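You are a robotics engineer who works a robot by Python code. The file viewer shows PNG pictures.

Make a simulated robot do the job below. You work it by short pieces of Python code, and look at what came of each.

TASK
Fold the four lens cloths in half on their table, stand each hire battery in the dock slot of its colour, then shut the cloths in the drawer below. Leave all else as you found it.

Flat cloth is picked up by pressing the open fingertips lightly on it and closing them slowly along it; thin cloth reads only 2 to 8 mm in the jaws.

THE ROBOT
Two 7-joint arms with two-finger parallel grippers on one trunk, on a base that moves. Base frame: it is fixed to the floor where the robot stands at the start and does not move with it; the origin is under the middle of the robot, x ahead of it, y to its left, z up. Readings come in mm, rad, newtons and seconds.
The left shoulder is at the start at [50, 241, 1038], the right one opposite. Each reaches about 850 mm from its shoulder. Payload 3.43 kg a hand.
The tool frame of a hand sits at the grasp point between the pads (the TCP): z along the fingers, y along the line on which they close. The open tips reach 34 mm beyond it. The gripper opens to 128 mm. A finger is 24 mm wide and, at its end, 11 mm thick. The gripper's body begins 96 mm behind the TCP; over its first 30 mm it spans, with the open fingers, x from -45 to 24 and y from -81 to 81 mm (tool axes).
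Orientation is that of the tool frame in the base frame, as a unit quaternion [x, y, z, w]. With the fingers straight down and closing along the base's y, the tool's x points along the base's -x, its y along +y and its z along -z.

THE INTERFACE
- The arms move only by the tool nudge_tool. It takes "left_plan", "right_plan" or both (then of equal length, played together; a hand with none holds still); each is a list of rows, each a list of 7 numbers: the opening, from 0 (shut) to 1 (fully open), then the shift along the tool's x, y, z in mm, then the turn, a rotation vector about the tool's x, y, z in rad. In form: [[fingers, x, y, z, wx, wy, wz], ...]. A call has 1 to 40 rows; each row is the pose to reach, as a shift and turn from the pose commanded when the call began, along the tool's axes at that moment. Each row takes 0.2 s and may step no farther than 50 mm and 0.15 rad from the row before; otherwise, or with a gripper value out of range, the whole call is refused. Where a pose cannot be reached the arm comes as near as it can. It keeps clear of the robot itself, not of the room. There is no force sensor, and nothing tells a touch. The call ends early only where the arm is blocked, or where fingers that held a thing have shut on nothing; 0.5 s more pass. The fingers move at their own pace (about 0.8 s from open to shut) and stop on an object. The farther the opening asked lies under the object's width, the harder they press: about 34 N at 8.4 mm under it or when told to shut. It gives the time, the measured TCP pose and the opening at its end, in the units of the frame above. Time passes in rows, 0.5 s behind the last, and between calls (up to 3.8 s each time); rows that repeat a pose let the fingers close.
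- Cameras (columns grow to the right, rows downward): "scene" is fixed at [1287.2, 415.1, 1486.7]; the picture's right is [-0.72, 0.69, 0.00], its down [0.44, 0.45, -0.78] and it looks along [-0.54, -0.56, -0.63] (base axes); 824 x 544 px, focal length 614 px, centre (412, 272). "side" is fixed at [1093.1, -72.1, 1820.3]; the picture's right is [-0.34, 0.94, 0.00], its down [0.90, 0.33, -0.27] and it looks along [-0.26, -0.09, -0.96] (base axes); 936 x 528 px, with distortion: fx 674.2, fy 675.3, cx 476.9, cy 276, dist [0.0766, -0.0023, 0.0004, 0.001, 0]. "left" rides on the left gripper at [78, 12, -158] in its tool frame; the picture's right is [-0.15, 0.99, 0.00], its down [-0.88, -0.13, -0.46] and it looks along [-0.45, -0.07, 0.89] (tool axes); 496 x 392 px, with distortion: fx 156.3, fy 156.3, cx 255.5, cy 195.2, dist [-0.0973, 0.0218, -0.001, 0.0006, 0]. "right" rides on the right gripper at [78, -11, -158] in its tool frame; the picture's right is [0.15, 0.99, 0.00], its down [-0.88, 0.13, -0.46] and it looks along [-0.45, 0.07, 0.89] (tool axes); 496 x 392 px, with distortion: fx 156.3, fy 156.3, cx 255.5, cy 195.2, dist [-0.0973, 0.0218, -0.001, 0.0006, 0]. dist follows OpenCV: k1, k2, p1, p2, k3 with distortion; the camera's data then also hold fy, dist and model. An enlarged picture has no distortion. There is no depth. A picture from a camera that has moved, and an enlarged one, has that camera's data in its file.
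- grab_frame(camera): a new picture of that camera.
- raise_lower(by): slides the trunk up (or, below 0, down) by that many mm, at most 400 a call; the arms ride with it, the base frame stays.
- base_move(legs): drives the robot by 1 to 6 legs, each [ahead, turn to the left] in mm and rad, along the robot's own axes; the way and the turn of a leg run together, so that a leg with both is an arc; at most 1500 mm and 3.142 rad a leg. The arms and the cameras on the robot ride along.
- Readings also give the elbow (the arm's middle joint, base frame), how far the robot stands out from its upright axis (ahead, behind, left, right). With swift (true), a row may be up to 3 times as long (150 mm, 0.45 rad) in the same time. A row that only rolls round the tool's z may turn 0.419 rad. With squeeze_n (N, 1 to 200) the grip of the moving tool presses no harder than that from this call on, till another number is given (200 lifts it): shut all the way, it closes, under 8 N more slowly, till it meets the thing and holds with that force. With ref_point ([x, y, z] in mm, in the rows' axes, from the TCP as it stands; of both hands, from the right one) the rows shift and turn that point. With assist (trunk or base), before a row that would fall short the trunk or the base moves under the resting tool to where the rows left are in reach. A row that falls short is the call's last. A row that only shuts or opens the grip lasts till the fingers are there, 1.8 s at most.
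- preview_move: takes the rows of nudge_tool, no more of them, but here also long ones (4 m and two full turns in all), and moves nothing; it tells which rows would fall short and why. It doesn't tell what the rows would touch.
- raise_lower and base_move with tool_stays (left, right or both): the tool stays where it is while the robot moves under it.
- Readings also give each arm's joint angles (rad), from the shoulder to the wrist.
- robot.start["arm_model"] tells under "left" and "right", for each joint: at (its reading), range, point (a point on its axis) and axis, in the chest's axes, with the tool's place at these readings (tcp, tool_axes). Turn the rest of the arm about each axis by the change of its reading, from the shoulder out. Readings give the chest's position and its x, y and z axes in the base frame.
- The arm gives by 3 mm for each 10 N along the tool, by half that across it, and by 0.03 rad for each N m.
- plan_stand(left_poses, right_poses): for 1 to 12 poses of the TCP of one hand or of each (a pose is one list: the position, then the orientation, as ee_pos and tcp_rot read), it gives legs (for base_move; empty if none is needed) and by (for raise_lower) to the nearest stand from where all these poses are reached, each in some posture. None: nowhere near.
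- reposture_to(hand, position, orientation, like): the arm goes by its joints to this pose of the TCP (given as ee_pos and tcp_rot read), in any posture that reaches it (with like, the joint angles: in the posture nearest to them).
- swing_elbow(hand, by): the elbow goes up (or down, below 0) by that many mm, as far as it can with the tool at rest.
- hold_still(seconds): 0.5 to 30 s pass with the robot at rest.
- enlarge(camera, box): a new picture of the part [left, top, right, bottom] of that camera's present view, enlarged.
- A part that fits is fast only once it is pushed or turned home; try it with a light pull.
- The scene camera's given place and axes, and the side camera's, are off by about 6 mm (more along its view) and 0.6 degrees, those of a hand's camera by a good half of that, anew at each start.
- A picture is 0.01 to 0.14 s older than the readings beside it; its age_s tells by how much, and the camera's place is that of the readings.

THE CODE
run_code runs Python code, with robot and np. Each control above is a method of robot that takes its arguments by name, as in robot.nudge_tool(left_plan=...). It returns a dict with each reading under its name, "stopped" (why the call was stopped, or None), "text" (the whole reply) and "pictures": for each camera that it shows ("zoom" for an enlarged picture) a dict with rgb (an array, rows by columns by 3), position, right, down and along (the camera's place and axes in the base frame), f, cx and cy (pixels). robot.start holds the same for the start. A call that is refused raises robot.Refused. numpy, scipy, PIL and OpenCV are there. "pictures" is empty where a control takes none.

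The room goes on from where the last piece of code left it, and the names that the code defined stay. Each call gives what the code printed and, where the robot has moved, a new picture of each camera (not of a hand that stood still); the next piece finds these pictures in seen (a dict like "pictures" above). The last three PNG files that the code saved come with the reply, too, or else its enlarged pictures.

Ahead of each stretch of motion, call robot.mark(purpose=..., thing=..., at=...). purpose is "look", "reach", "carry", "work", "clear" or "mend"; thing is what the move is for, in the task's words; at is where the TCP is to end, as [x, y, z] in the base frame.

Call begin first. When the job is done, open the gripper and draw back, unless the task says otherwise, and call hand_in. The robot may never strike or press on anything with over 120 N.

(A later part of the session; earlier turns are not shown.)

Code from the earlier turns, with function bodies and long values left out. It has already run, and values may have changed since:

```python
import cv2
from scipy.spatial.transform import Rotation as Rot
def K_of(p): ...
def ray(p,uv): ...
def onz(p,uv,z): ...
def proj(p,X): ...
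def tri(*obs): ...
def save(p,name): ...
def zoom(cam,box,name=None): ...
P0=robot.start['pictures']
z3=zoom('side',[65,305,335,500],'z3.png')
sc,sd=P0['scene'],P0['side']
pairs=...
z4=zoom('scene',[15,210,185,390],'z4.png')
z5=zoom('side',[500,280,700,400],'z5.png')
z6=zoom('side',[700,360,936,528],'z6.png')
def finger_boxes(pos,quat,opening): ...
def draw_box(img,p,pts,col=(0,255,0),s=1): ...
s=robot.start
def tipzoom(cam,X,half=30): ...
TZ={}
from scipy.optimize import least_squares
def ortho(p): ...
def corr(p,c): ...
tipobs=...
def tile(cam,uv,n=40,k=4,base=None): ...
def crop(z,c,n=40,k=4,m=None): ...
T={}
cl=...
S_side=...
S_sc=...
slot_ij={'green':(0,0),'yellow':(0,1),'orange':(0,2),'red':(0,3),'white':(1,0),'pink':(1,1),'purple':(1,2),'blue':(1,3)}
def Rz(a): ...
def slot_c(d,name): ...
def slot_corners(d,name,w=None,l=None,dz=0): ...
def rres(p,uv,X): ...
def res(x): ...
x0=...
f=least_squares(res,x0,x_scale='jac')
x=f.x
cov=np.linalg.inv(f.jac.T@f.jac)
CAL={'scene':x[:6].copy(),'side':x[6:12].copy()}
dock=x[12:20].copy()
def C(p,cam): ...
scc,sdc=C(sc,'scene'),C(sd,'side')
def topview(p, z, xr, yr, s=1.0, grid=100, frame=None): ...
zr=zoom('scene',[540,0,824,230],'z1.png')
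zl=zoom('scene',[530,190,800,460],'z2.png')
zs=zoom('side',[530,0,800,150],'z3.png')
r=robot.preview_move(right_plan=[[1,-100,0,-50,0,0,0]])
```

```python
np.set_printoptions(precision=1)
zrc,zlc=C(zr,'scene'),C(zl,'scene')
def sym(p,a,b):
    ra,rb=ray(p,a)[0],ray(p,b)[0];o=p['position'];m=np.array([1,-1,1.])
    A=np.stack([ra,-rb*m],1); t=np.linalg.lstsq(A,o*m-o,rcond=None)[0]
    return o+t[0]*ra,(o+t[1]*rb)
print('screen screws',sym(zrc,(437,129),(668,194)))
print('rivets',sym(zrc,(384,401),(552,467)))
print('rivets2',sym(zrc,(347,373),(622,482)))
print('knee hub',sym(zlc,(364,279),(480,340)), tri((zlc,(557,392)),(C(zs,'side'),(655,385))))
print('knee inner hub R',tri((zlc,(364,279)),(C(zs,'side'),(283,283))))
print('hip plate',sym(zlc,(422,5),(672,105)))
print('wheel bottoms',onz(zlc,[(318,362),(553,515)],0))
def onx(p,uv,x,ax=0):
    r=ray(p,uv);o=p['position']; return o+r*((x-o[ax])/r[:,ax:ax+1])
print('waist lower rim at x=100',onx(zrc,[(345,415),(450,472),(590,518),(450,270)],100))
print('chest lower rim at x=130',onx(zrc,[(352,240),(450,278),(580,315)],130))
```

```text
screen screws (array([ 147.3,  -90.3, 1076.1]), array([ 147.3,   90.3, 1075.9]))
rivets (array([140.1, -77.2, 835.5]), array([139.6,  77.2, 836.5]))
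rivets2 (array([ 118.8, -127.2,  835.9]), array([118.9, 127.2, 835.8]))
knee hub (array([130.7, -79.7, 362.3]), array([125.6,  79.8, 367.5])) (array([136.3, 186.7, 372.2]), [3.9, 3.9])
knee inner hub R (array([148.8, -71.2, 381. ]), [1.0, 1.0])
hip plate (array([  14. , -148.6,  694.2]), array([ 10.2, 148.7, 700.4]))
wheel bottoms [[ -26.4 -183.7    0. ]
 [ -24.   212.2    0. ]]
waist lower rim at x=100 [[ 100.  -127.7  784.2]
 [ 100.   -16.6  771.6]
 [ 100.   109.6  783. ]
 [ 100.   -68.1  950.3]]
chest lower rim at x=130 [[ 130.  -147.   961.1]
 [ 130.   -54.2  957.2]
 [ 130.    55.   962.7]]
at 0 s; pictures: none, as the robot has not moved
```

```python
YAW=-0.0998
RT=Rz(YAW)
def W(q): return np.asarray(q,float)@RT.T      # table frame (u,v,z) -> base frame
def Tb(q): return np.asarray(q,float)@RT       # base frame -> table frame
zw=zoom('side',[350,275,600,528]); zw2=zoom('scene',[170,295,440,510])
a=topview(C(zw,'side'),802,(840,1170),(-160,160),2.2,50,W); b=topview(C(zw2,'scene'),802,(840,1170),(-160,160),2.2,50,W)
save(np.hstack([a,b]),'z1.png')
g=cv2.cvtColor(zw2['rgb'],cv2.COLOR_RGB2GRAY).astype(float); m=g>170
lo,hi=np.percentile(g[m],[2,99.5]); save(np.clip((cv2.GaussianBlur(g,(0,0),1.5)-lo)/(hi-lo)*255,0,255).astype(np.uint8),'z2.png')
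print(Tb(x[21:].reshape(-1,3)))
```

```text
[[ 865.1 -122.2  801.8]
 [ 882.7  126.9  801.5]
 [1134.5  106.   804.3]
 [1116.8 -142.8  802.7]
 [ 871.3  176.3  802.2]
 [1148.6 -121.9  804.5]]
at 0 s; pictures: z1.png, z2.png
```

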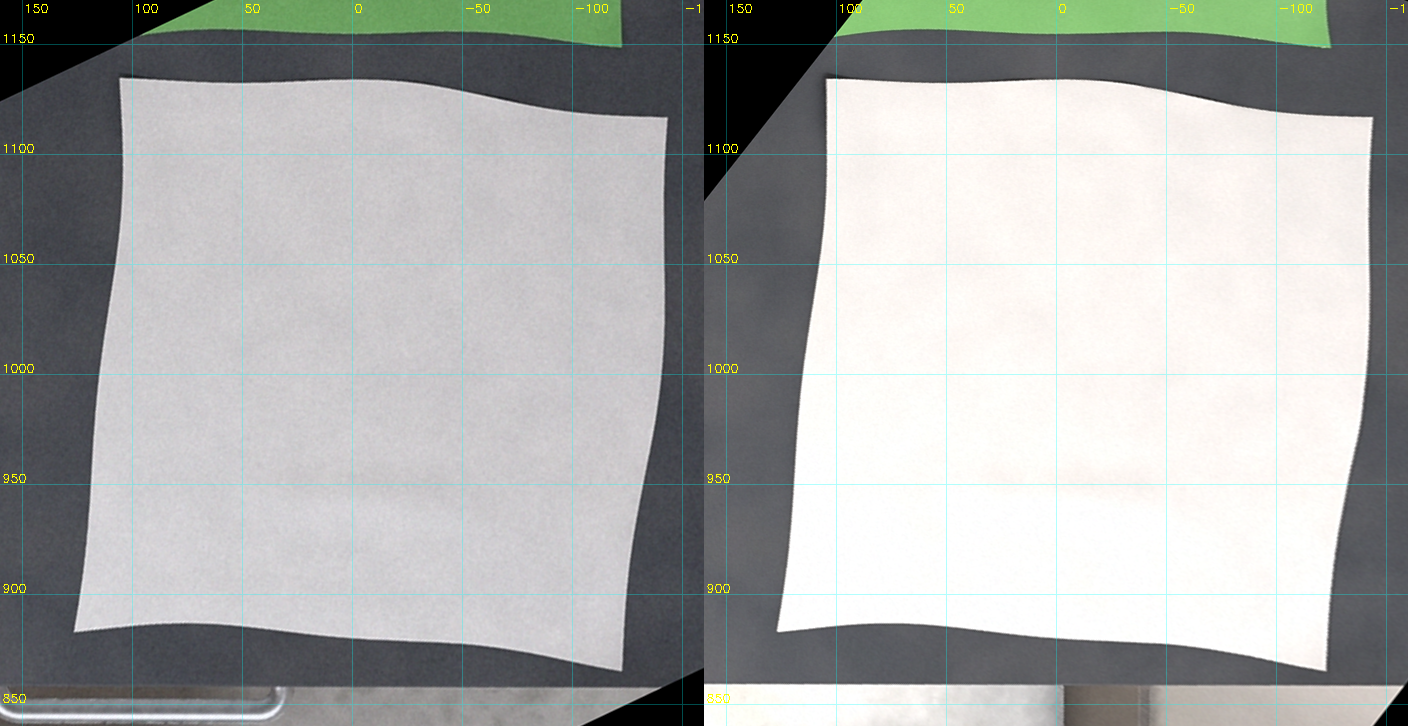

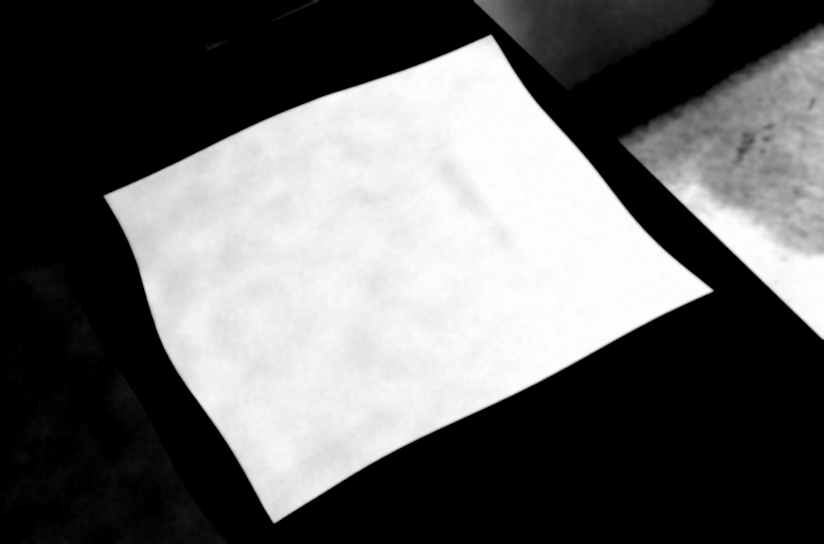

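```python
from scipy.interpolate import PchipInterpolator, CubicSpline
from scipy.spatial.transform import Slerp
AM=robot.start['arm_model']
def fk(h,q):
    m=AM[h]; R=np.eye(3); t=np.zeros(3); pts=[]; ax=[]
    for i in range(7):
        a=np.array(m['axis'][i]);a=a/np.linalg.norm(a); p=np.array(m['point'][i])
        pts.append(R@p+t); ax.append(R@a)
        Ri=Rot.from_rotvec(a*(q[i]-m['at'][i])).as_matrix()
        t=R@(p-Ri@p)+t; R=R@Ri
    return R@np.array(m['tcp'])+t, R@np.array(m['tool_axes']).T, np.array(pts), np.array(ax)
def swivel(h,pts):
    S,E,Wr=pts[1],pts[3],pts[5]; n=(Wr-S)/np.linalg.norm(Wr-S)
    dn=np.array([0,0,-1.]); dn=dn-n*(dn@n); dn/=np.linalg.norm(dn); out=np.cross(n,dn)*(1 if h=='left' else -1)
    e=E-S; return np.arctan2(e@out,e@dn)
def ik(h,p,R,sw,q0=None):
    rg=np.array(AM[h]['range']); q0=np.clip(np.array(AM[h]['at'] if q0 is None else q0),rg[:,0]+.03,rg[:,1]-.03)
    def r(q):
        pp,RR,pts,_=fk(h,q)
        return np.concatenate([pp-p,300*Rot.from_matrix(R.T@RR).as_rotvec(),[10*(swivel(h,pts)-sw)]])
    f=least_squares(r,q0,bounds=(rg[:,0]+.02,rg[:,1]-.02),max_nfev=40)
    return f.x,np.linalg.norm(f.fun[:6]),fk(h,f.x)[2]
RD=np.diag([-1.,1,-1])
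def Ry(a): return Rot.from_rotvec([0,a,0]).as_matrix()
def Rx(a): return Rot.from_rotvec([a,0,0]).as_matrix()
def ori(yaw=0,tilt=0,roll=0):
    # table frame; degrees; tilt>0: fingers point forward (about the closing axis)
    return Rz(np.radians(yaw))@Ry(-np.radians(tilt))@Rx(np.radians(roll))@RD
def test(h,base,p,R,sw=90):
    u,v,hd,zc=base; Rb=Rz(np.radians(hd)); o=np.array([u,v,zc])
    q,e,pts=ik(h,Rb.T@(np.array(p,float)-o),Rb.T@R,np.radians(sw))
    return q,e,Rb@pts[3]+o,np.linalg.norm(pts[5]-pts[1]),np.degrees(swivel(h,pts))
for h in('left','right'):
    print(h,np.degrees(swivel(h,fk(h,AM[h]['at'])[2])))
for base in[(600,50,6,1170),(600,50,20,1170)]:
  print(base)
  for h,p,t in[('left',(885,400,836),0),('left',(1110,390,836),10),('right',(885,205,836),0),('right',(1110,195,836),10),('right',(1280,200,832),30),('left',(1280,400,832),30)]:
    for sw in(40,90):
        q,e,E,d,s_=test(h,base,p,ori(0,t),sw); print(h,p,t,sw,'err',round(e,1),'elbow',E,'d',round(d),round(s_),q.round(2).tolist())
```

```text
left 91.64863197762311
right 86.93809009545689
(600, 50, 6, 1170)
left (885, 400, 836) 0 40 err 0.1 elbow [634.8 524.8 961.2] d 297 52 [0.07, 0.83, -0.13, 2.26, 0.94, -1.99, 0.52]
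left (885, 400, 836) 0 90 err 0.0 elbow [ 664.   598.7 1117.7] d 297 90 [0.84, 1.34, -1.16, 2.26, 1.26, -1.44, 0.8]
left (1110, 390, 836) 10 40 err 0.1 elbow [794.  461.6 970.1] d 466 40 [0.68, 0.53, -0.46, 1.54, 0.69, -1.79, 0.29]
left (1110, 390, 836) 10 90 err 0.0 elbow [ 811.6  537.4 1117.8] d 466 90 [1.33, 0.86, -1.54, 1.54, 1.31, -1.27, 0.61]
right (885, 205, 836) 0 40 err 0.0 elbow [883.  -76.4 966.1] d 453 40 [0.8, -0.22, -1.24, 1.6, -2.39, 1.98, -1.53]
right (885, 205, 836) 0 90 err 0.0 elbow [ 963.6  -81.3 1119.5] d 453 90 [1.42, -0.17, -1.75, 1.6, -1.73, 1.42, -1.24]
right (1110, 195, 836) 10 40 err 0.0 elbow [ 919.6  -61.9 1022.9] d 556 40 [1.01, -0.26, -0.99, 0.98, -2.6, 1.69, -2.08]
right (1110, 195, 836) 10 90 err 0.0 elbow [ 963.7  -82.2 1118.2] d 556 90 [1.41, -0.17, -1.68, 0.98, -1.83, 1.36, -1.84]
right (1280, 200, 832) 30 40 err 22.5 elbow [ 928.7  -23.7 1090.8] d 608 67 [1.27, -0.38, -1.33, 0.33, -2.42, 1.04, -2.18]
right (1280, 200, 832) 30 90 err 22.3 elbow [ 930.9  -23.  1100.1] d 608 85 [1.32, -0.38, -1.62, 0.32, -2.13, 1.0, -2.15]
left (1280, 400, 832) 30 40 err 0.0 elbow [ 862.8  419.  1014. ] d 564 40 [0.96, 0.36, -0.59, 0.93, 0.62, -1.18, 0.11]
left (1280, 400, 832) 30 90 err 0.0 elbow [ 875.7  464.5 1101.9] d 564 90 [1.32, 0.54, -1.55, 0.93, 1.27, -0.86, 0.38]
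(600, 50, 20, 1170)
left (885, 400, 836) 0 40 err 0.1 elbow [629.8 514.6 961.6] d 352 49 [0.51, 0.68, -0.59, 2.05, 0.92, -1.99, 0.48]
left (885, 400, 836) 0 90 err 0.0 elbow [ 653.9  586.7 1118.6] d 352 90 [1.3, 0.97, -1.59, 2.05, 1.32, -1.43, 0.74]
left (1110, 390, 836) 10 40 err 0.0 elbow [780.3 438.1 999.6] d 524 40 [0.93, 0.24, -0.71, 1.22, 0.68, -1.68, 0.2]
left (1110, 390, 836) 10 90 err 0.0 elbow [ 792.8  497.8 1118.1] d 524 90 [1.39, 0.44, -1.61, 1.22, 1.38, -1.25, 0.46]
right (885, 205, 836) 0 40 err 0.1 elbow [942.6 -69.2 962.7] d 408 45 [0.82, 0.02, -1.2, 1.81, -2.29, 1.99, -1.31]
right (885, 205, 836) 0 90 err 0.0 elbow [1019.3  -59.8 1119.2] d 408 90 [1.42, 0.08, -1.75, 1.81, -1.77, 1.43, -1.04]
right (1110, 195, 836) 10 40 err 0.0 elbow [965.8 -75.3 986.7] d 501 40 [0.9, 0.06, -0.89, 1.35, -2.59, 1.84, -1.94]
right (1110, 195, 836) 10 90 err 0.0 elbow [1029.7  -99.  1118. ] d 501 90 [1.41, 0.21, -1.66, 1.35, -1.88, 1.4, -1.61]
right (1280, 200, 832) 30 40 err 0.0 elbow [ 980.7  -39.8 1031.7] d 578 44 [1.07, -0.04, -0.89, 0.79, -2.84, 1.34, -2.14]
right (1280, 200, 832) 30 90 err 0.0 elbow [1013.3  -53.  1102. ] d 578 90 [1.36, 0.05, -1.65, 0.79, -2.17, 1.16, -1.87]
left (1280, 400, 832) 30 40 err 8.8 elbow [ 862.9  346.7 1102.1] d 611 40 [1.32, -0.11, -1.23, 0.13, 1.24, -0.84, -0.15]
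left (1280, 400, 832) 30 90 err 8.8 elbow [ 862.9  346.8 1102.1] d 611 90 [1.35, -0.1, -1.65, 0.13, 1.67, -0.81, -0.14]
at 0 s; pictures: none, as the robot has not moved
```

```python
H2=('left','right')
ST={'r':robot.start}; LOG=[]
def meas(h,r=None):
    r=r or ST['r']; return Tb(r[h+'_ee_pos']), RT.T@Rot.from_quat(r[h+'_tcp_rot']).as_matrix()
CMD={h:[meas(h)[0],RT.T@RD,128.0] for h in H2}
def chest(r=None):
    r=r or ST['r']; return Tb(r['chest position']), RT.T@np.array(r['chest axes']).T
def report(r):
    ST['r']=r; LOG.append(r)
    if r['stopped']: print('STOPPED:',r['stopped'])
    for h in H2:
        p,R=meas(h); e=Rot.from_matrix(CMD[h][1].T@R).as_rotvec()
        print(h[0].upper(),p,'d',p-CMD[h][0],'rot err mrad',(e*1000).round(0),'open',r[h+'_opening'],'elbow',Tb(r[h+'_elbow']).round(0),'sw',round(np.degrees(swivel(h,fk(h,r[h+'_joint angles'])[2]))))
    c,Rc=chest(); print('t',r['time_s'],'chest',c,'hd',round(np.degrees(np.arctan2(Rc[1,0],Rc[0,0])),2),'out',r['stands out'])
def rows_of(h,path):
    p0,R0,_=CMD[h]
    return [[float(np.clip(o/128,0,1))]+[float(a) for a in R0.T@(np.array(p)-p0)]+[float(a) for a in Rot.from_matrix(R0.T@R).as_rotvec()] for p,R,o in path]
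def path(h,wps,start=None,ease=True):
    # wps: (n_rows,pos,R,opening); None keeps the last value. Smooth, overshoot-free curve through them.
    p,R,o=start or CMD[h]; R0=R; t=[0];Y=[np.concatenate([p,np.zeros(3),[o]])]
    for n,pp,RR,oo in wps:
        p=p if pp is None else np.array(pp,float); R=R if RR is None else RR; o=o if oo is None else oo
        t.append(t[-1]+n); Y.append(np.concatenate([p,Rot.from_matrix(R0.T@R).as_rotvec(),[o]]))
    if ease: f=PchipInterpolator([-1]+t+[t[-1]+1],[Y[0]]+Y+[Y[-1]])
    else:
        from scipy.interpolate import interp1d; f=interp1d(t,np.array(Y),axis=0)
    return [(y[:3],R0@Rot.from_rotvec(y[3:6]).as_matrix(),y[6]) for y in f(np.arange(1,t[-1]+1))]
def check(h,pa):
    p,R,_=CMD[h]; m=a=0
    for pp,RR,_ in pa:
        m=max(m,np.linalg.norm(pp-p)); a=max(a,Rot.from_matrix(R.T@RR).magnitude()); p,R=pp,RR
    return round(m,1),round(a,3)
def move(L=None,R=None,preview=False,**kw):
    P={h:pa for h,pa in(('left',L),('right',R)) if pa is not None}
    args={h+'_plan':rows_of(h,pa) for h,pa in P.items()}
    if preview:
        print({h:check(h,pa) for h,pa in P.items()},robot.preview_move(**args)['text']); return
    r=robot.nudge_tool(**args,**kw)
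    for h,pa in P.items(): CMD[h]=[np.array(pa[-1][0]),pa[-1][1],pa[-1][2]]
    report(r); return r
def ride(fn,stay=(),**kw):
    c0,R0=chest(); r=fn(**kw); c1,R1=chest(r)
    for h in H2:
        if h in stay: continue
        D=R1@R0.T; CMD[h][0]=c1+D@(CMD[h][0]-c0); CMD[h][1]=D@CMD[h][1]
    report(r); return r
def mark(purpose,thing,at): robot.mark(purpose=purpose,thing=thing,at=[float(a) for a in W(at)])
mark('reach','white lens cloth',(1115,-20,840))
r=ride(robot.raise_lower,by=130)
print(r['text'])
hd=5.72
Lp=path('left',[(7,Rz(np.radians(hd))@np.array([470,120,1010]),ori(hd,30),56)])
Rp=path('right',[(7,Rz(np.radians(hd))@np.array([470,-120,1010]),ori(hd,30),56)])
move(Lp,Rp,preview=True)
r=move(Lp,Rp)
```

```text
L [ 367.6  243.3 1090. ] d [-0.   0.1 -1. ] rot err mrad [ 2. -0. -2.] open 127.9 elbow [ 203.  485. 1256.] sw 92
R [ 509.1 -124.5  998.6] d [-0.1 -0.  -1.6] rot err mrad [0. 2. 0.] open 127.9 elbow [ 350. -376. 1192.] sw 87
t 2.1 chest [   0.1    0.  1168.7] hd 5.72 out [540.0, 280.0, 520.0, 470.0]
time_s: 2.1
left_ee_pos: [390.0, 205.5, 1090.0]
left_tcp_rot: [-0.001, 1.0, -0.001, 0.0]
left_opening: 127.9
left_joint angles: [1.983, 0.857, -1.545, 1.948, 1.951, -1.778, 1.136]
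left_elbow: [250.0, 462.0, 1256.0]
right_ee_pos: [494.2, -174.6, 998.6]
right_tcp_rot: [0.0, 1.0, 0.0, -0.001]
right_opening: 127.9
right_joint angles: [1.651, 0.634, -1.477, 1.599, -1.501, 1.71, -2.168]
right_elbow: [311.0, -409.0, 1192.0]
trunk travel left (down, up): [-340.0, 61.0]
robot x, y, heading: [-0.2, -0.1, 0.002]
stands out: [540.0, 280.0, 520.0, 470.0]
chest position: [0.1, 0.0, 1168.7]
chest axes: [[1.0, 0.0, -0.0001], [0.0, 1.0, 0.0], [0.0001, 0.0, 1.0]]
{'left': (np.float64(30.3), 0.111), 'right': (np.float64(12.9), 0.111)} every row is in reach
L [ 455.6  166.  1009.5] d [-0.1 -0.2 -0.5] rot err mrad [6. 2. 0.] open 56.0 elbow [ 255.  444. 1236.] sw 100
R [ 479.5  -72.7 1010. ] d [-0.1 -0.1  0. ] rot err mrad [-1.  4.  4.] open 56.0 elbow [ 345. -385. 1196.] sw 91
t 3.9 chest [  -0.     0.1 1168.2] hd 5.72 out [500.0, 280.0, 480.0, 480.0]
at 4 s; pictures: scene, right, left, side
```

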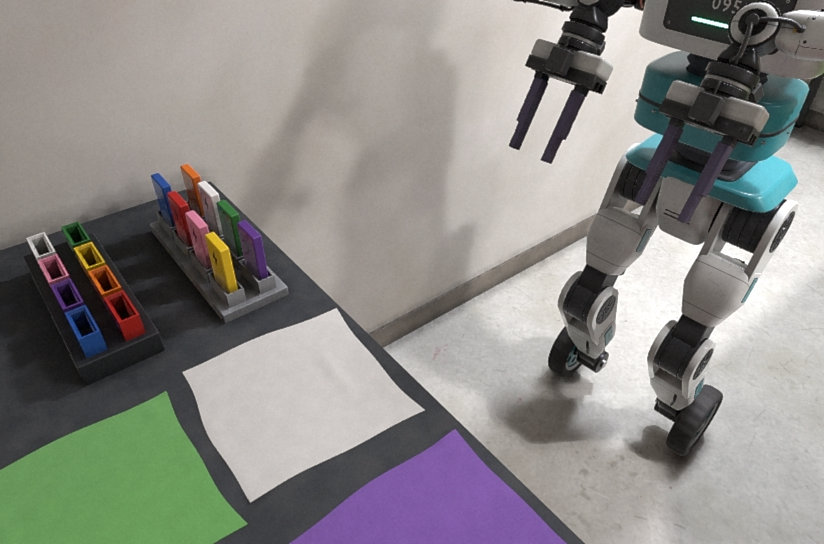

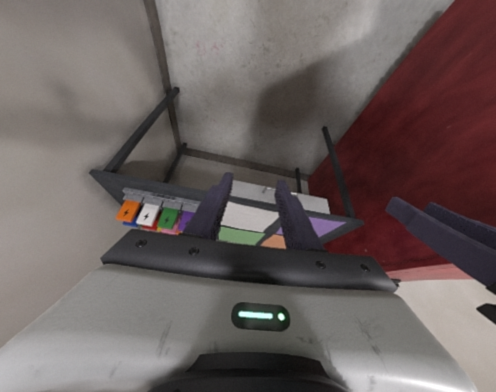

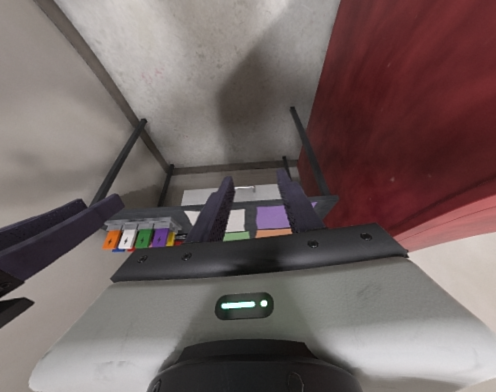

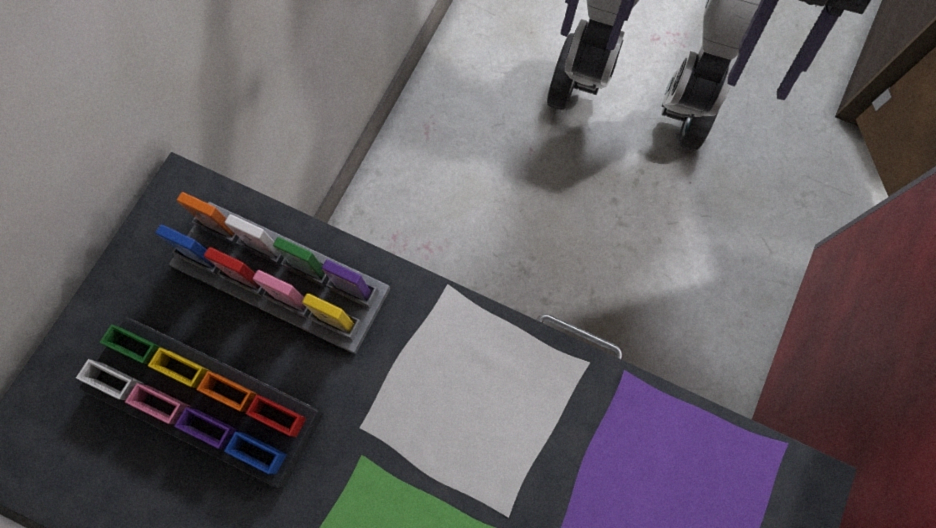

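```python
def flip(p):
    q=dict(p); H,Wd=p['rgb'].shape[:2]; q['rgb']=np.ascontiguousarray(p['rgb'][::-1,::-1]); q['right']=-np.array(p['right']); q['down']=-np.array(p['down']); q['cx']=Wd-1-p['cx']; q['cy']=H-1-p['cy']
    if 'dist' in p: q['dist']=np.array(p['dist'])*np.array([1,1,-1,-1,1])
    return q
def up(p,k=2):
    H,Wd=p['rgb'].shape[:2]; return crop(p,(Wd//2,H//2),Wd//2,k,H//2)
S1=dict(seen); R1=ST['r']
dl=up(flip(zoom('left',[175,160,335,255]))); dr=up(flip(zoom('right',[200,160,360,260])))
save(dl,'z1.png'); save(dr,'z2.png')
print(dl['f'],dl['rgb'].shape)
L1,Rr1=seen['left'],seen['right']
def onT(p,uv,val,ax):
    r=Tb(ray(p,uv));o=Tb(p['position']); q=o+r*((val-o[ax])/r[:,ax:ax+1]); return q if len(q)>1 else q[0]
print('panel top',onT(L1,[(420,236),(490,222),(420,248),(494,235)],628,1),onT(Rr1,[(400,270),(440,267),(400,281),(460,278)],628,1))
print('back wall foot',onT(L1,[(175,166),(290,163)],0,2))
```

```text
930.4 (776, 992, 3)
panel top [[ 726.6  628.  1017.9]
 [ 588.1  628.  1033. ]
 [ 746.9  628.  1046.8]
 [ 599.5  628.  1055.3]] [[ 852.7  628.  1004.7]
 [ 717.8  628.  1010.7]
 [ 868.8  628.  1045. ]
 [ 687.3  628.  1044. ]]
back wall foot [[1381.4 -587.     0. ]
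 [1463.   556.8    0. ]]
at 4 s; pictures: z1.png, z2.png
```

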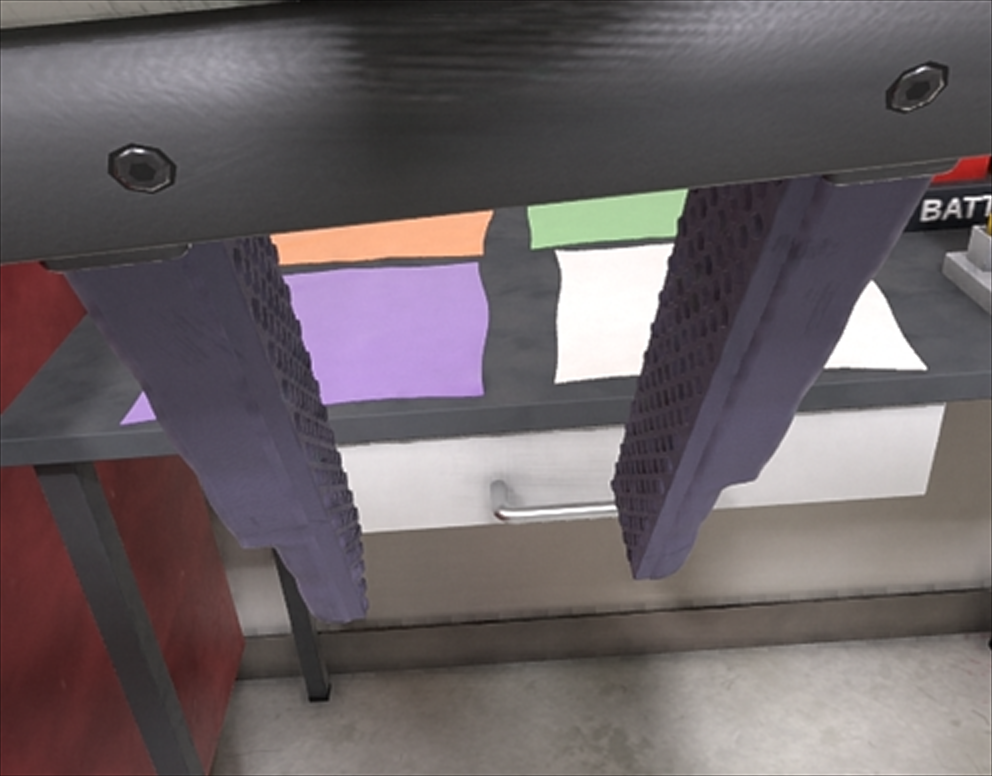

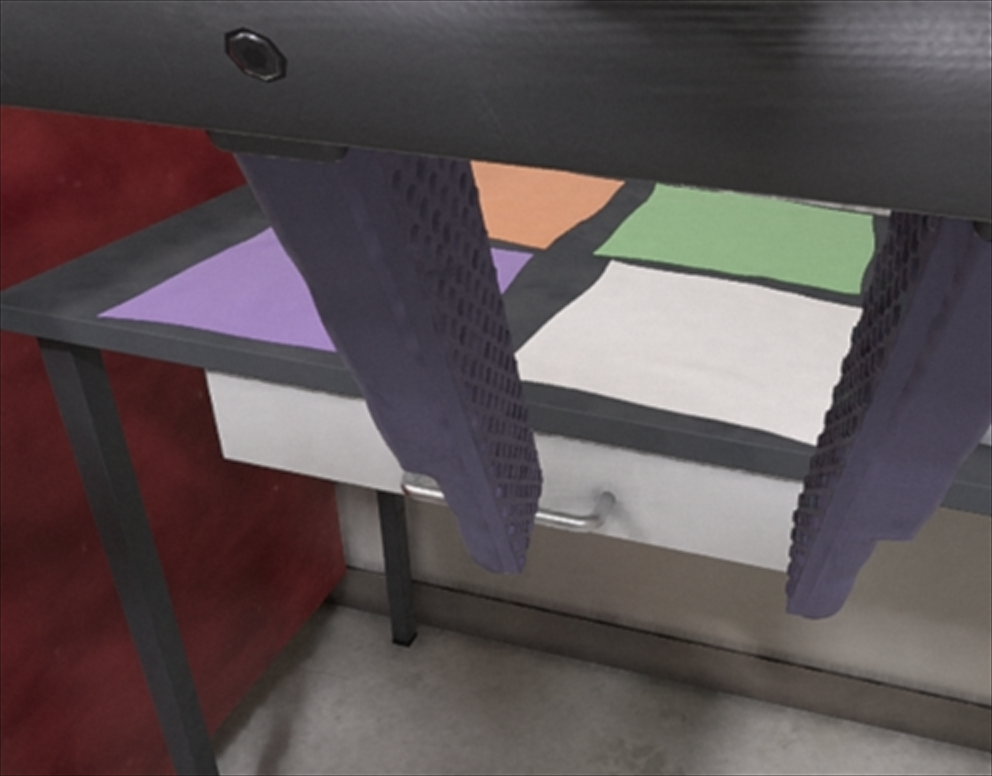

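```python
def zoom_at(cam,X,k=6,p=None):
    # sharp close-up about a base-frame point; hand pictures are turned upright
    p=p or robot.grab_frame(camera=cam)['pictures'][cam]
    uv=proj(p,X); Hh,Wd=p['rgb'].shape[:2]; hw=Wd/k/2; hh=Hh/k/2
    l=np.clip(uv[0]-hw,0,Wd-2*hw); t=np.clip(uv[1]-hh,0,Hh-2*hh)
    z=zoom(cam,[int(l),int(t),int(l+2*hw),int(t+2*hh)])
    return flip(z) if cam in H2 else z
def bright(img,g=0.6): return (255*(img/255.)**g).astype(np.uint8)
tiles=[];HT={}
for h in H2:
    for i,b in enumerate(finger_boxes(R1[h+'_ee_pos'],R1[h+'_tcp_rot'],56.0)):
        z=zoom_at(h,b[1],p=S1[h]); zz=crop(z,proj(z,b[1]),60,3); HT[h,i]=(zz,b)
        im=bright(zz['rgb']); draw_box(im,zz,b); tiles.append(im); print(h,i,proj(zz,b[1]))
t2=[]
for h in H2:
    for i,b in enumerate(finger_boxes(R1[h+'_ee_pos'],R1[h+'_tcp_rot'],56.0)):
        z=zoom_at('scene',b[0],p=S1['scene']); zz=crop(z,proj(z,b[0]),60,3); HT['scene',h,i]=(zz,b)
        im=bright(zz['rgb']); draw_box(im,C(zz,'scene'),b); t2.append(im)
save(np.vstack([np.hstack(tiles),np.hstack(t2)]),'z1.png')
```

```text
left 0 [182.3 180.1]
left 1 [180.2 182.5]
right 0 [179.8 180.4]
right 1 [180.6 180.7]
at 4 s; pictures: z1.png
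```

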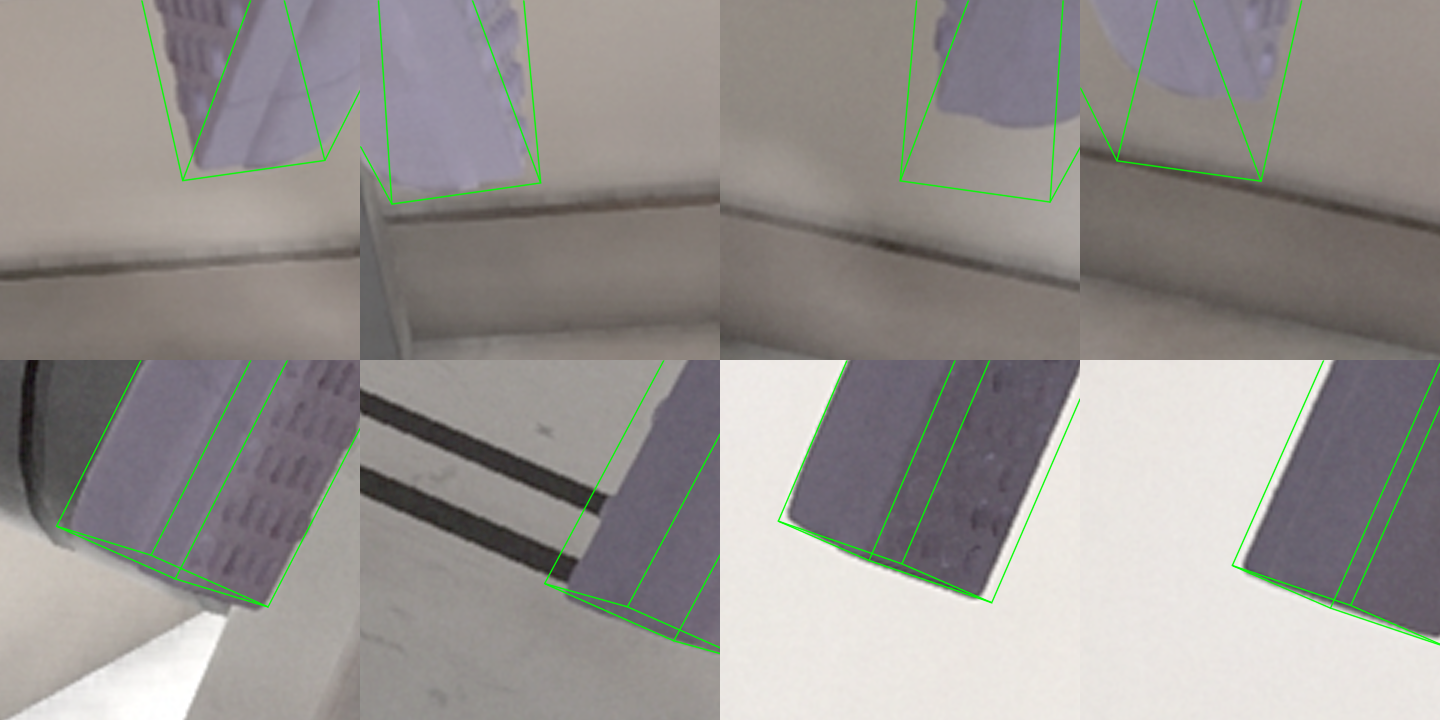

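```python
def corrh(p,c,cam):
    if cam not in H2: return corr(p,c)
    M=ortho(p); Fm=np.diag([-1.,-1,1]) if p.get('flipped') else np.eye(3)
    M0=M@Fm; q=dict(p); q['position']=np.array(p['position'])+M0@c[:3]
    q['right'],q['down'],q['along']=(M0@Rot.from_rotvec(c[3:6]).as_matrix()@Fm).T
    return q
_flip=flip
def flip(p):
    q=_flip(p); q['flipped']=not p.get('flipped',False); return q
for p in [dl,dr]+[HT[h,i][0] for h in H2 for i in(0,1)]: p['flipped']=True
CAL['left']=np.zeros(6);CAL['right']=np.zeros(6)
def C(p,cam): return corrh(p,CAL[cam],cam)
OBS=[]   # (cam,pic,uv,target,sigma_px); target: point name, or function of the extra parameters
def ob(cam,p,uv,t,sig=1.5):
    n=cv2.undistortPoints(np.array(uv,float).reshape(1,1,2),K_of(p),np.array(p.get('dist',np.zeros(5)),float)).ravel()
    M=ortho(p); d=np.array([n[0],n[1],1.]); 
    if cam in H2 and p.get('flipped'): Fm=np.diag([-1.,-1,1]); M=M@Fm; d=Fm@d
    OBS.append((cam,np.array(p['position'],float),M,d/np.linalg.norm(d),t,sig/p['f']))
def tipfun(pos,quat,op,i,xs):
    R=Rot.from_quat(quat).as_matrix(); pos=np.array(pos); sg=(-1,1)[i]
    return lambda e: pos+R@np.array([xs*(12-e['fx']),sg*(op/2+e['fy']),34-e['fz']])
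for (cam,h,i),uv in tipobs.items(): ob(cam,TZ[cam,h,i][0],uv,tipfun(s[h+'_ee_pos'],s[h+'_tcp_rot'],127.9,i,-1),7)
for (h,i),uv in {('left',0):(198,166),('left',1):(168,172),('right',0):(218,110),('right',1):(185,97)}.items():
    ob(h,HT[h,i][0],uv,tipfun(R1[h+'_ee_pos'],R1[h+'_tcp_rot'],56.0,i,1),4)
ob('scene',HT['scene','left',1][0],(205,236),tipfun(R1['left_ee_pos'],R1['left_tcp_rot'],56.0,1,-1),7)
ob('scene',HT['scene','right',1][0],(163,210),tipfun(R1['right_ee_pos'],R1['right_tcp_rot'],56.0,1,-1),7)
ob('scene',HT['scene','left',0][0],(261,248),tipfun(R1['left_ee_pos'],R1['left_tcp_rot'],56.0,0,1),7)
ob('scene',HT['scene','right',0][0],(259,238),tipfun(R1['right_ee_pos'],R1['right_tcp_rot'],56.0,0,1),7)
for n in slot_ij:
    for k in range(4):
        fn=(lambda e,n=n,k=k: slot_corners(e['dock'],n)[k])
        ob('side',z3,S_side[n][k],fn,1.3); ob('scene',z4,S_sc[n][k],fn,1.3)
for n,(a,b) in cl.items(): ob('scene',T[n][0],a,n,3); ob('side',T[n][1],b,n,3)
for n,uv in {'w_b':(555,383),'w_a':(928,370),'w_c':(556,251),'p_a':(483,395),'p_b':(121,423),'p_d':(478,263),'g_b':(532,249),'o_a':(484,255),'hl':(503,513)}.items(): ob('left',dl,uv,n,1.5)
for n,uv in {'w_c':(610,261),'p_b':(99,315),'p_d':(533,254),'g_b':(594,254),'o_a':(546,249),'g_a':(860,293),'hl':(409,491),'hr':(594,523)}.items(): ob('right',dr,uv,n,1.5)
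ob('side',z6,(386,261),'p_b',1.5); ob('scene',sc,(247,523),'g_b',1.0)
ob('side',z5,(229,163),'hr',8); ob('side',z5,(547,303),'hl',8)
PT={}
def bundle(verbose=True):
    names=sorted({o[4] for o in OBS if isinstance(o[4],str)}); cams=['scene','side','left','right']
    for n in names:
        if n not in PT:
            A=np.zeros((3,3));b=np.zeros(3)
            for o in OBS:
                if o[4]==n: r=o[2]@o[3]; M=np.eye(3)-np.outer(r,r);A+=M;b+=M@o[1]
            PT[n]=np.linalg.solve(A+1e-9*np.eye(3),b)
    x0=np.concatenate([CAL[c] for c in cams]+[dock,[.5,.9,.3]]+[PT[n] for n in names])
    def res(x):
        e={'dock':x[24:32],'fx':x[32],'fy':x[33],'fz':x[34]}; r=[(x[32:35]-[.5,.8,.3])/.4]; Rc={}
        for k,c in enumerate(cams):
            v=x[6*k:6*k+6]; Rc[c]=(v[:3],Rot.from_rotvec(v[3:]).as_matrix()); sg=1 if k<2 else .55
            r+=[v[:3]/(5*sg),v[3:]/(.007*sg)]
        for cam,o,M,d,t,sig in OBS:
            X=x[35+3*names.index(t):38+3*names.index(t)] if isinstance(t,str) else t(e)
            dp,dR=Rc[cam]
            if cam in H2: oo=o+M@dp; rr=M@dR@d
            else: oo=o+dp; rr=dR@M@d
            v=X-oo; D=np.linalg.norm(v); r.append((v/D-rr)/np.hypot(sig,.25/D))
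        return np.concatenate(r)
    f=least_squares(res,x0,x_scale='jac',loss='soft_l1',f_scale=2); x=f.x
    sdv=np.sqrt(np.diag(np.linalg.pinv(f.jac.T@f.jac)))
    for k,c in enumerate(cams): CAL[c]=x[6*k:6*k+6].copy(); print(c,CAL[c][:3],CAL[c][3:]*1000,'+-',sdv[6*k:6*k+3],sdv[6*k+3:6*k+6]*1000)
    dock[:]=x[24:32]; print('dock',Tb(dock[:3]),round(np.degrees(dock[3]-YAW),2),dock[4:],'+-',sdv[24:27],'finger',x[32:35],'cost',round(f.cost,1),len(OBS))
    for k,n in enumerate(names):
        PT[n]=x[35+3*k:38+3*k].copy()
        if verbose: print(n,Tb(PT[n]),sdv[35+3*k:38+3*k])
    rr=np.linalg.norm(f.fun[27:].reshape(-1,3),axis=1); print('worst',[(int(i),OBS[i][0],OBS[i][4] if isinstance(OBS[i][4],str) else 'f',round(float(rr[i]),1)) for i in np.argsort(-rr)[:6]])
bundle()
dlc,drc=C(dl,'left'),C(dr,'right')
for U in(860,870): print(U,'front',onT(dlc,[(945,404),(925,494),(500,490)],U,0),onT(drc,[(205,369),(223,458),(605,500)],U,0))
print('green far',onT(drc,[(655,184),(873,216),(624,180)],802,2))
```

```text
scene [ -5.9 -10.8 -10. ] [ 3.1  9.4 -4.7] +- [2.  1.9 2. ] [1.4 2.3 1.7]
side [-0.4 -1.3 -0.1] [ 0.6 -0.1 -9.8] +- [2.7 3.  1.9] [2.4 2.7 1.6]
left [-0.5 -0.8  0.6] [-2.5  4.2 -2. ] +- [0.5 0.7 1.5] [2.4 1.8 2.8]
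right [ 1.  -4.5  1.9] [ 3.1  2.8 -1.8] +- [0.5 0.8 1.6] [2.4 1.9 2.7]
dock [1174.4 -361.2  876.3] -0.25 [54.1 76.8 27.6 68. ] +- [1.1 1.7 1.9] finger [0.6 0.9 0.4] cost 33.0 113
g_a [1147.2 -123.8  803.1] [0.9 1.2 1.7]
g_b [1148.3  124.7  801.8] [1.5 1.4 1.9]
hl [829.9 167.1 729.4] [2.4 1.1 2.2]
hr [831.1  31.5 730.4] [2.7 1.4 2.5]
o_a [1141.4  169.8  802.1] [7.4 1.6 3.3]
p_a [870.7 175.2 801.9] [0.7 0.7 1.2]
p_b [867.5 424.4 803.3] [1.1 1.1 1.7]
p_d [1121.1  175.6  802.8] [7.1 1.6 3.2]
w_a [ 863.6 -123.5  800.7] [0.7 0.8 1.2]
w_b [881.9 125.7 801. ] [0.7 0.7 1.2]
w_c [1133.7  104.3  803.2] [0.9 1.1 1.6]
w_d [1115.4 -144.6  801.2] [0.9 1.2 1.7]
worst [(77, 'scene', 'f', 2.1), (100, 'left', 'hl', 1.4), (111, 'side', 'hr', 1.4), (45, 'scene', 'f', 1.4), (57, 'scene', 'f', 1.4), (32, 'side', 'f', 1.3)]
860 front [[ 860.  -139.6  774.5]
 [ 860.  -139.7  699.2]
 [ 860.   169.   729.7]] [[860.  337.3 779.1]
 [860.  338.6 701.7]
 [860.   31.3 730.6]]
870 front [[ 870.  -145.1  768.4]
 [ 870.  -145.3  691.8]
 [ 870.   169.1  722.9]] [[870.  345.6 772.9]
 [870.  346.9 694. ]
 [870.   33.7 723.5]]
green far [[1403.3  123.8  802. ]
 [1394.4 -129.2  802. ]
 [1402.4  161.   802. ]]
at 4 s; pictures: none, as the robot has not moved
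```

```python
mark('reach','white lens cloth',(1075,-35,1010))
r=ride(robot.base_move,legs=[[600,-0.17]])
print(r['robot x, y, heading'],r['chest axes'])
```

```text
L [1089.8   99.8 1010.2] d [-0.3 -0.2 -0.1] rot err mrad [6. 2. 1.] open 56.0 elbow [ 938.  406. 1236.] sw 100
R [1074.4 -139.2 1010. ] d [ 0.   0.2 -0.3] rot err mrad [ 4. -2.  2.] open 56.0 elbow [ 892. -423. 1196.] sw 91
t 7.4 chest [ 613.2   11.  1168.2] hd -3.74 out [500.0, 280.0, 480.0, 470.0]
[612.7, -51.5, -0.16] [[0.9864, -0.1644, 0.0006], [0.1644, 0.9864, 0.0], [-0.0006, 0.0001, 1.0]]
at 7 s; pictures: scene, right, left, side
```

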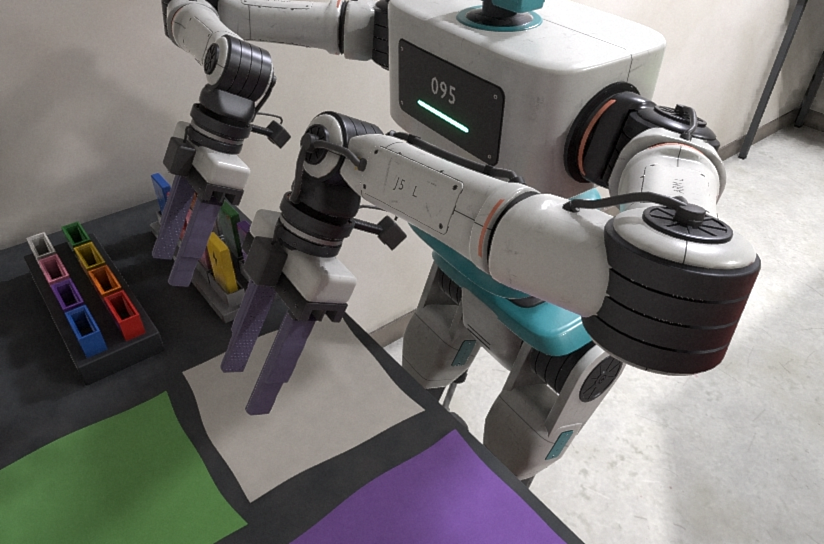

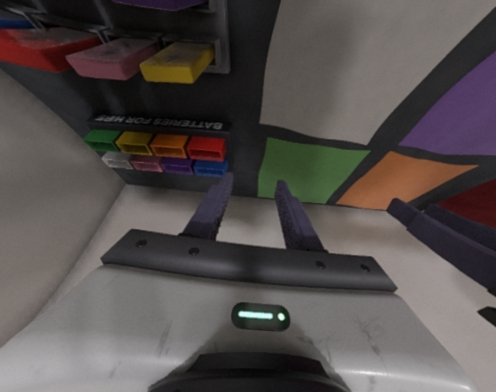

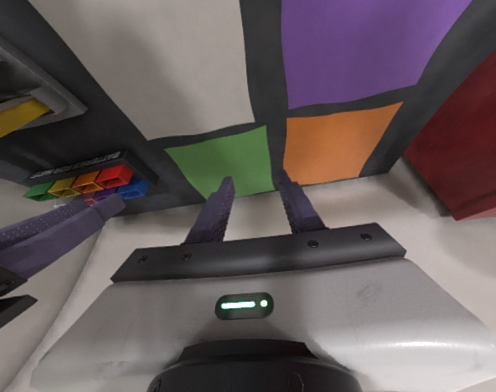

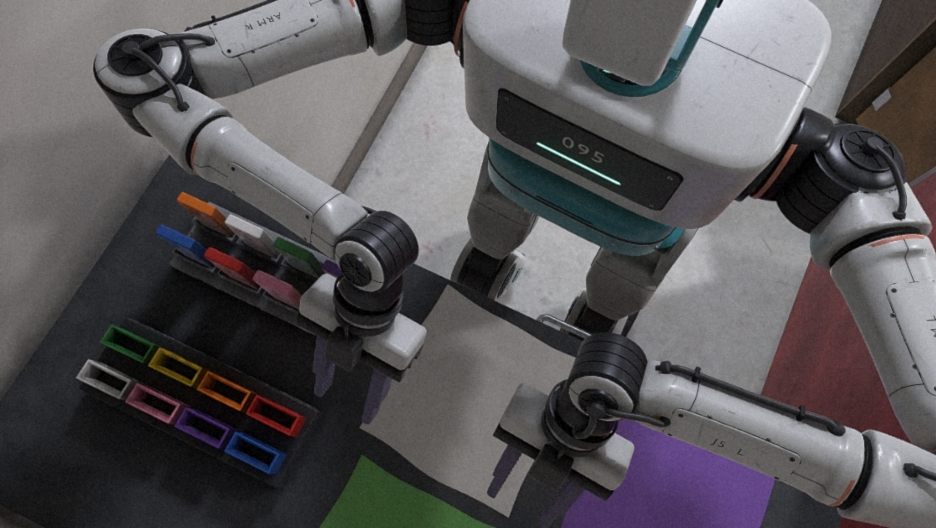

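```python
S2=dict(seen); R2=ST['r']
guess={'w_c':PT['w_c'],'w_d':PT['w_d'],'g_a':PT['g_a'],'g_b':PT['g_b'],'o_a':PT['o_a'],'p_d':PT['p_d'],
 'o_b':W((1143,420,802)),'p_c':W((1119,425,802)),'o_c':W((1395,415,802)),'g_c':W((1400,124,802)),'g_d':W((1396,-127,802)),'o_d':W((1398,163,802))}
def corner_tiles(cam,p,pts,n=40,k=2,g=0.8):
    out={};ims=[]
    for nme,X in pts.items():
        z=zoom_at(cam,X,p=p); zz=crop(z,proj(C(z,cam),X),n,k); out[nme]=zz
        im=bright(zz['rgb'],g); uv=proj(C(zz,cam),X); cv2.circle(im,(int(uv[0]*16),int(uv[1]*16)),2*16,(255,0,0),1,cv2.LINE_AA,4); cv2.putText(im,str(nme),(2,12),0,.45,(255,255,0),1); ims.append(im)
    return out,ims
TL,a=corner_tiles('left',S2['left'],guess); TR,b=corner_tiles('right',S2['right'],guess)
save(np.vstack([np.hstack(a[:6]),np.hstack(a[6:]),np.hstack(b[:6]),np.hstack(b[6:])]),'z1.png')
t2=[];FT={}
for cam in('scene','side'):
  row=[]
  for h in H2:
    for i,b in enumerate(finger_boxes(R2[h+'_ee_pos'],R2[h+'_tcp_rot'],56.0)):
        z=zoom_at(cam,b[:4].mean(0),p=S2[cam]); zz=crop(z,proj(C(z,cam),b[:4].mean(0)),80,2); FT[cam,h,i]=(zz,b)
        im=bright(zz['rgb']); draw_box(im,C(zz,cam),b); row.append(im)
  t2.append(np.hstack(row))
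save(np.vstack(t2),'z2.png')
dz=up(flip(zoom('right',[75,100,240,190]))); save(bright(dz['rgb'],.7),'z3.png')
```

```text
at 7 s; pictures: z1.png, z2.png, z3.png
```

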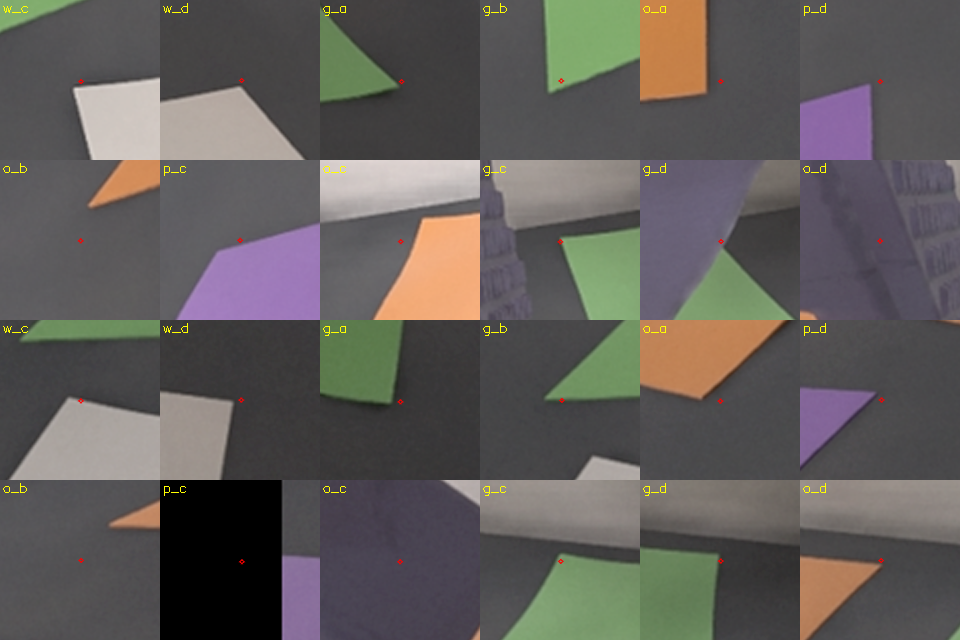

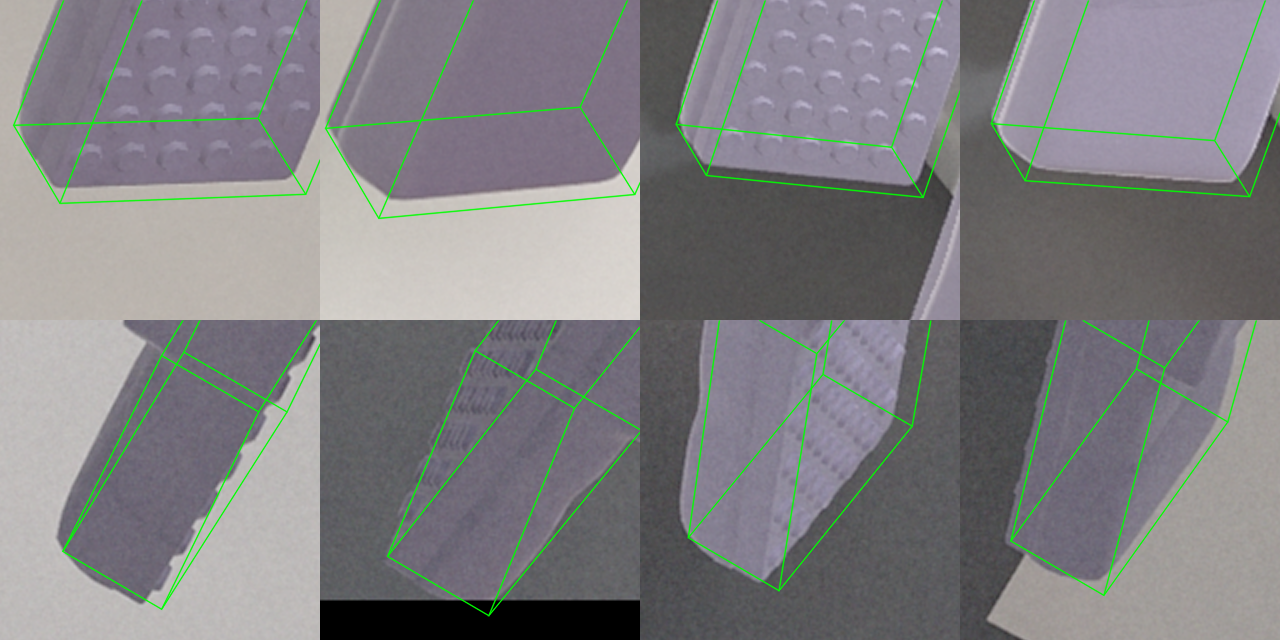

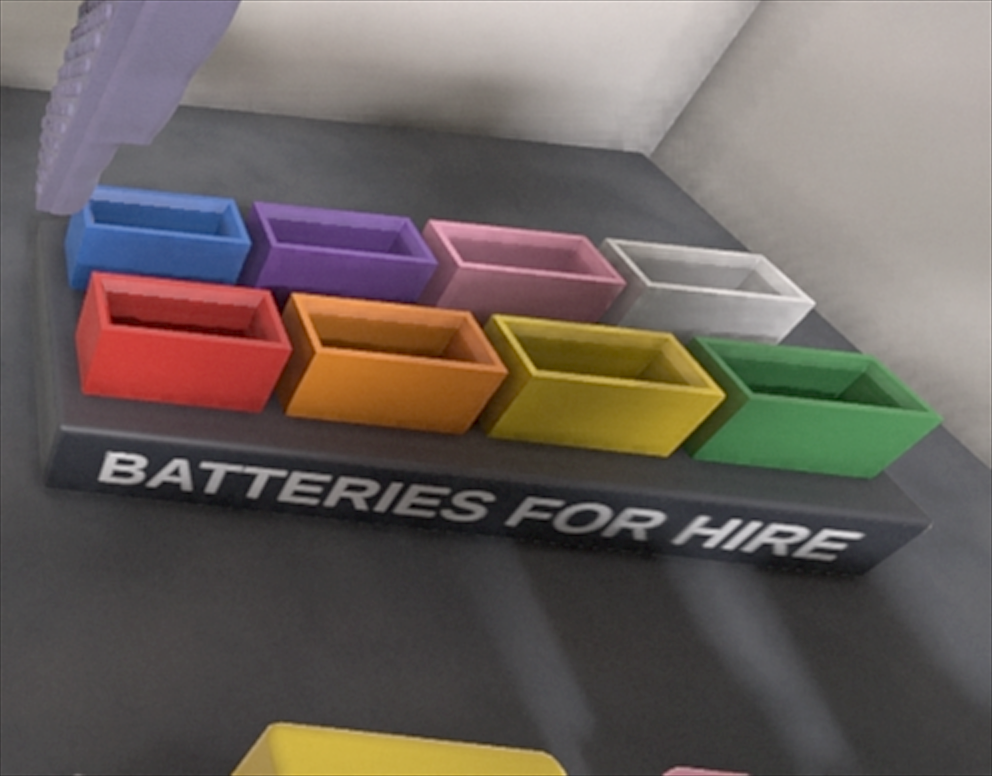

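```python
for n,uv in {'w_c':(74,88),'w_d':(81,87),'g_a':(80,87),'g_b':(69,93),'o_a':(67,93),'p_d':(70,84),'o_b':(88,48),'g_c':(80,78)}.items(): ob('left',TL[n],uv,n,1.8)
for n,uv in {'w_c':(68,77),'w_d':(73,81),'g_a':(71,84),'g_b':(64,80),'o_a':(62,79),'p_d':(77,73),'o_b':(108,45),'g_c':(80,74)}.items(): ob('right',TR[n],uv,n,1.8)
D2={'red':[(291,350),(104,332),(92,271),(270,290)],'orange':[(506,371),(313,352),(292,293),(471,312)],'yellow':[(725,395),(526,374),(493,314),(673,334)],'green':[(942,419),(748,396),(696,336),(873,354)],
'blue':[(250,241),(84,226),None,(233,198)],'purple':[(438,262),(268,244),(253,201),(409,217)],'pink':[(626,283),(456,265),(428,219),(585,236)],'white':[(816,304),(646,284),(606,237),(763,255)]}
for n,l in D2.items():
    for k,uv in enumerate(l):
        if uv: ob('right',dz,uv,(lambda e,n=n,k=k: slot_corners(e['dock'],n)[k]),2.5)
for cam,h,i,xs,uv in[('scene','left',0,-1,(53,187)),('scene','left',0,1,(293,177)),('scene','right',0,-1,(67,165)),('scene','right',0,1,(277,185)),('side','left',0,-1,(143,283)),('side','right',0,-1,(122,261)),('side','right',1,-1,(46,223))]:
    ob(cam,FT[cam,h,i][0],uv,tipfun(R2[h+'_ee_pos'],R2[h+'_tcp_rot'],56.0,i,xs),5)
bundle()
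print('p_c',onT(C(TL['p_c'],'left'),(57,91),802,2),'o_c',onT(C(TL['o_c'],'left'),(103,58),802,2),'g_d',onT(C(TR['g_d'],'right'),(80,75),802,2),'o_d',onT(C(TR['o_d'],'right'),(83,84),802,2))
save(np.vstack([topview(C(S2[h],h),802,(840,1460),(-660,640),0.9,100,W) for h in H2]),'z1.png')
```

```text
scene [ -6.7  -9.6 -11. ] [ 2.5  9.9 -3.3] +- [0.8 0.8 1. ] [1.1 0.9 0.7]
side [-1.9  0.6 -0.5] [-0.2 -1.2 -8.3] +- [1.6 1.6 1. ] [1.7 1.6 0.5]
left [-0.7 -1.   2.1] [-2.6  5.  -4.8] +- [0.4 0.5 0.7] [1.3 1.2 1.6]
right [ 0.9 -4.9  2.8] [ 2.5  3.7 -6.1] +- [0.4 0.5 0.6] [1.1 1.1 1.2]
dock [1174.4 -360.   876.3] -0.17 [54.1 76.8 27.6 68.1] +- [0.4 0.6 0.6] finger [0.5 0.8 0.4] cost 45.3 167
g_a [1146.9 -122.6  803. ] [0.4 0.4 0.7]
g_b [1146.7  126.5  801.7] [0.7 0.5 1. ]
g_c [1399.4  123.9  803.3] [2.  0.6 1.5]
hl [829.7 167.3 729.1] [2.3 1.  2. ]
hr [830.9  31.8 730.3] [2.7 1.2 2.3]
o_a [1139.7  171.5  802.2] [0.8 0.6 1.2]
o_b [1147.7  418.9  803.6] [2.1 3.1 2.7]
p_a [870.2 175.8 801.9] [0.4 0.4 0.8]
p_b [866.6 424.8 802.3] [0.8 0.9 1.3]
p_d [1121.9  176.9  801.6] [0.8 0.6 1.2]
w_a [ 863.6 -122.7  801. ] [0.4 0.4 0.8]
w_b [881.5 126.3 801. ] [0.4 0.4 0.8]
w_c [1133.1  105.3  803.3] [0.3 0.4 0.7]
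w_d [1115.2 -143.6  801.2] [0.4 0.4 0.7]
worst [(77, 'scene', 'f', 2.1), (130, 'right', 'f', 1.7), (100, 'left', 'hl', 1.7), (107, 'right', 'hl', 1.6), (111, 'side', 'hr', 1.5), (138, 'right', 'f', 1.5)]
p_c [1117.4  425.7  802. ] o_c [1403.5  410.8  802. ] g_d [1398.9 -126.3  802. ] o_d [1393.2  160.   802. ]
at 7 s; pictures: z1.png
```

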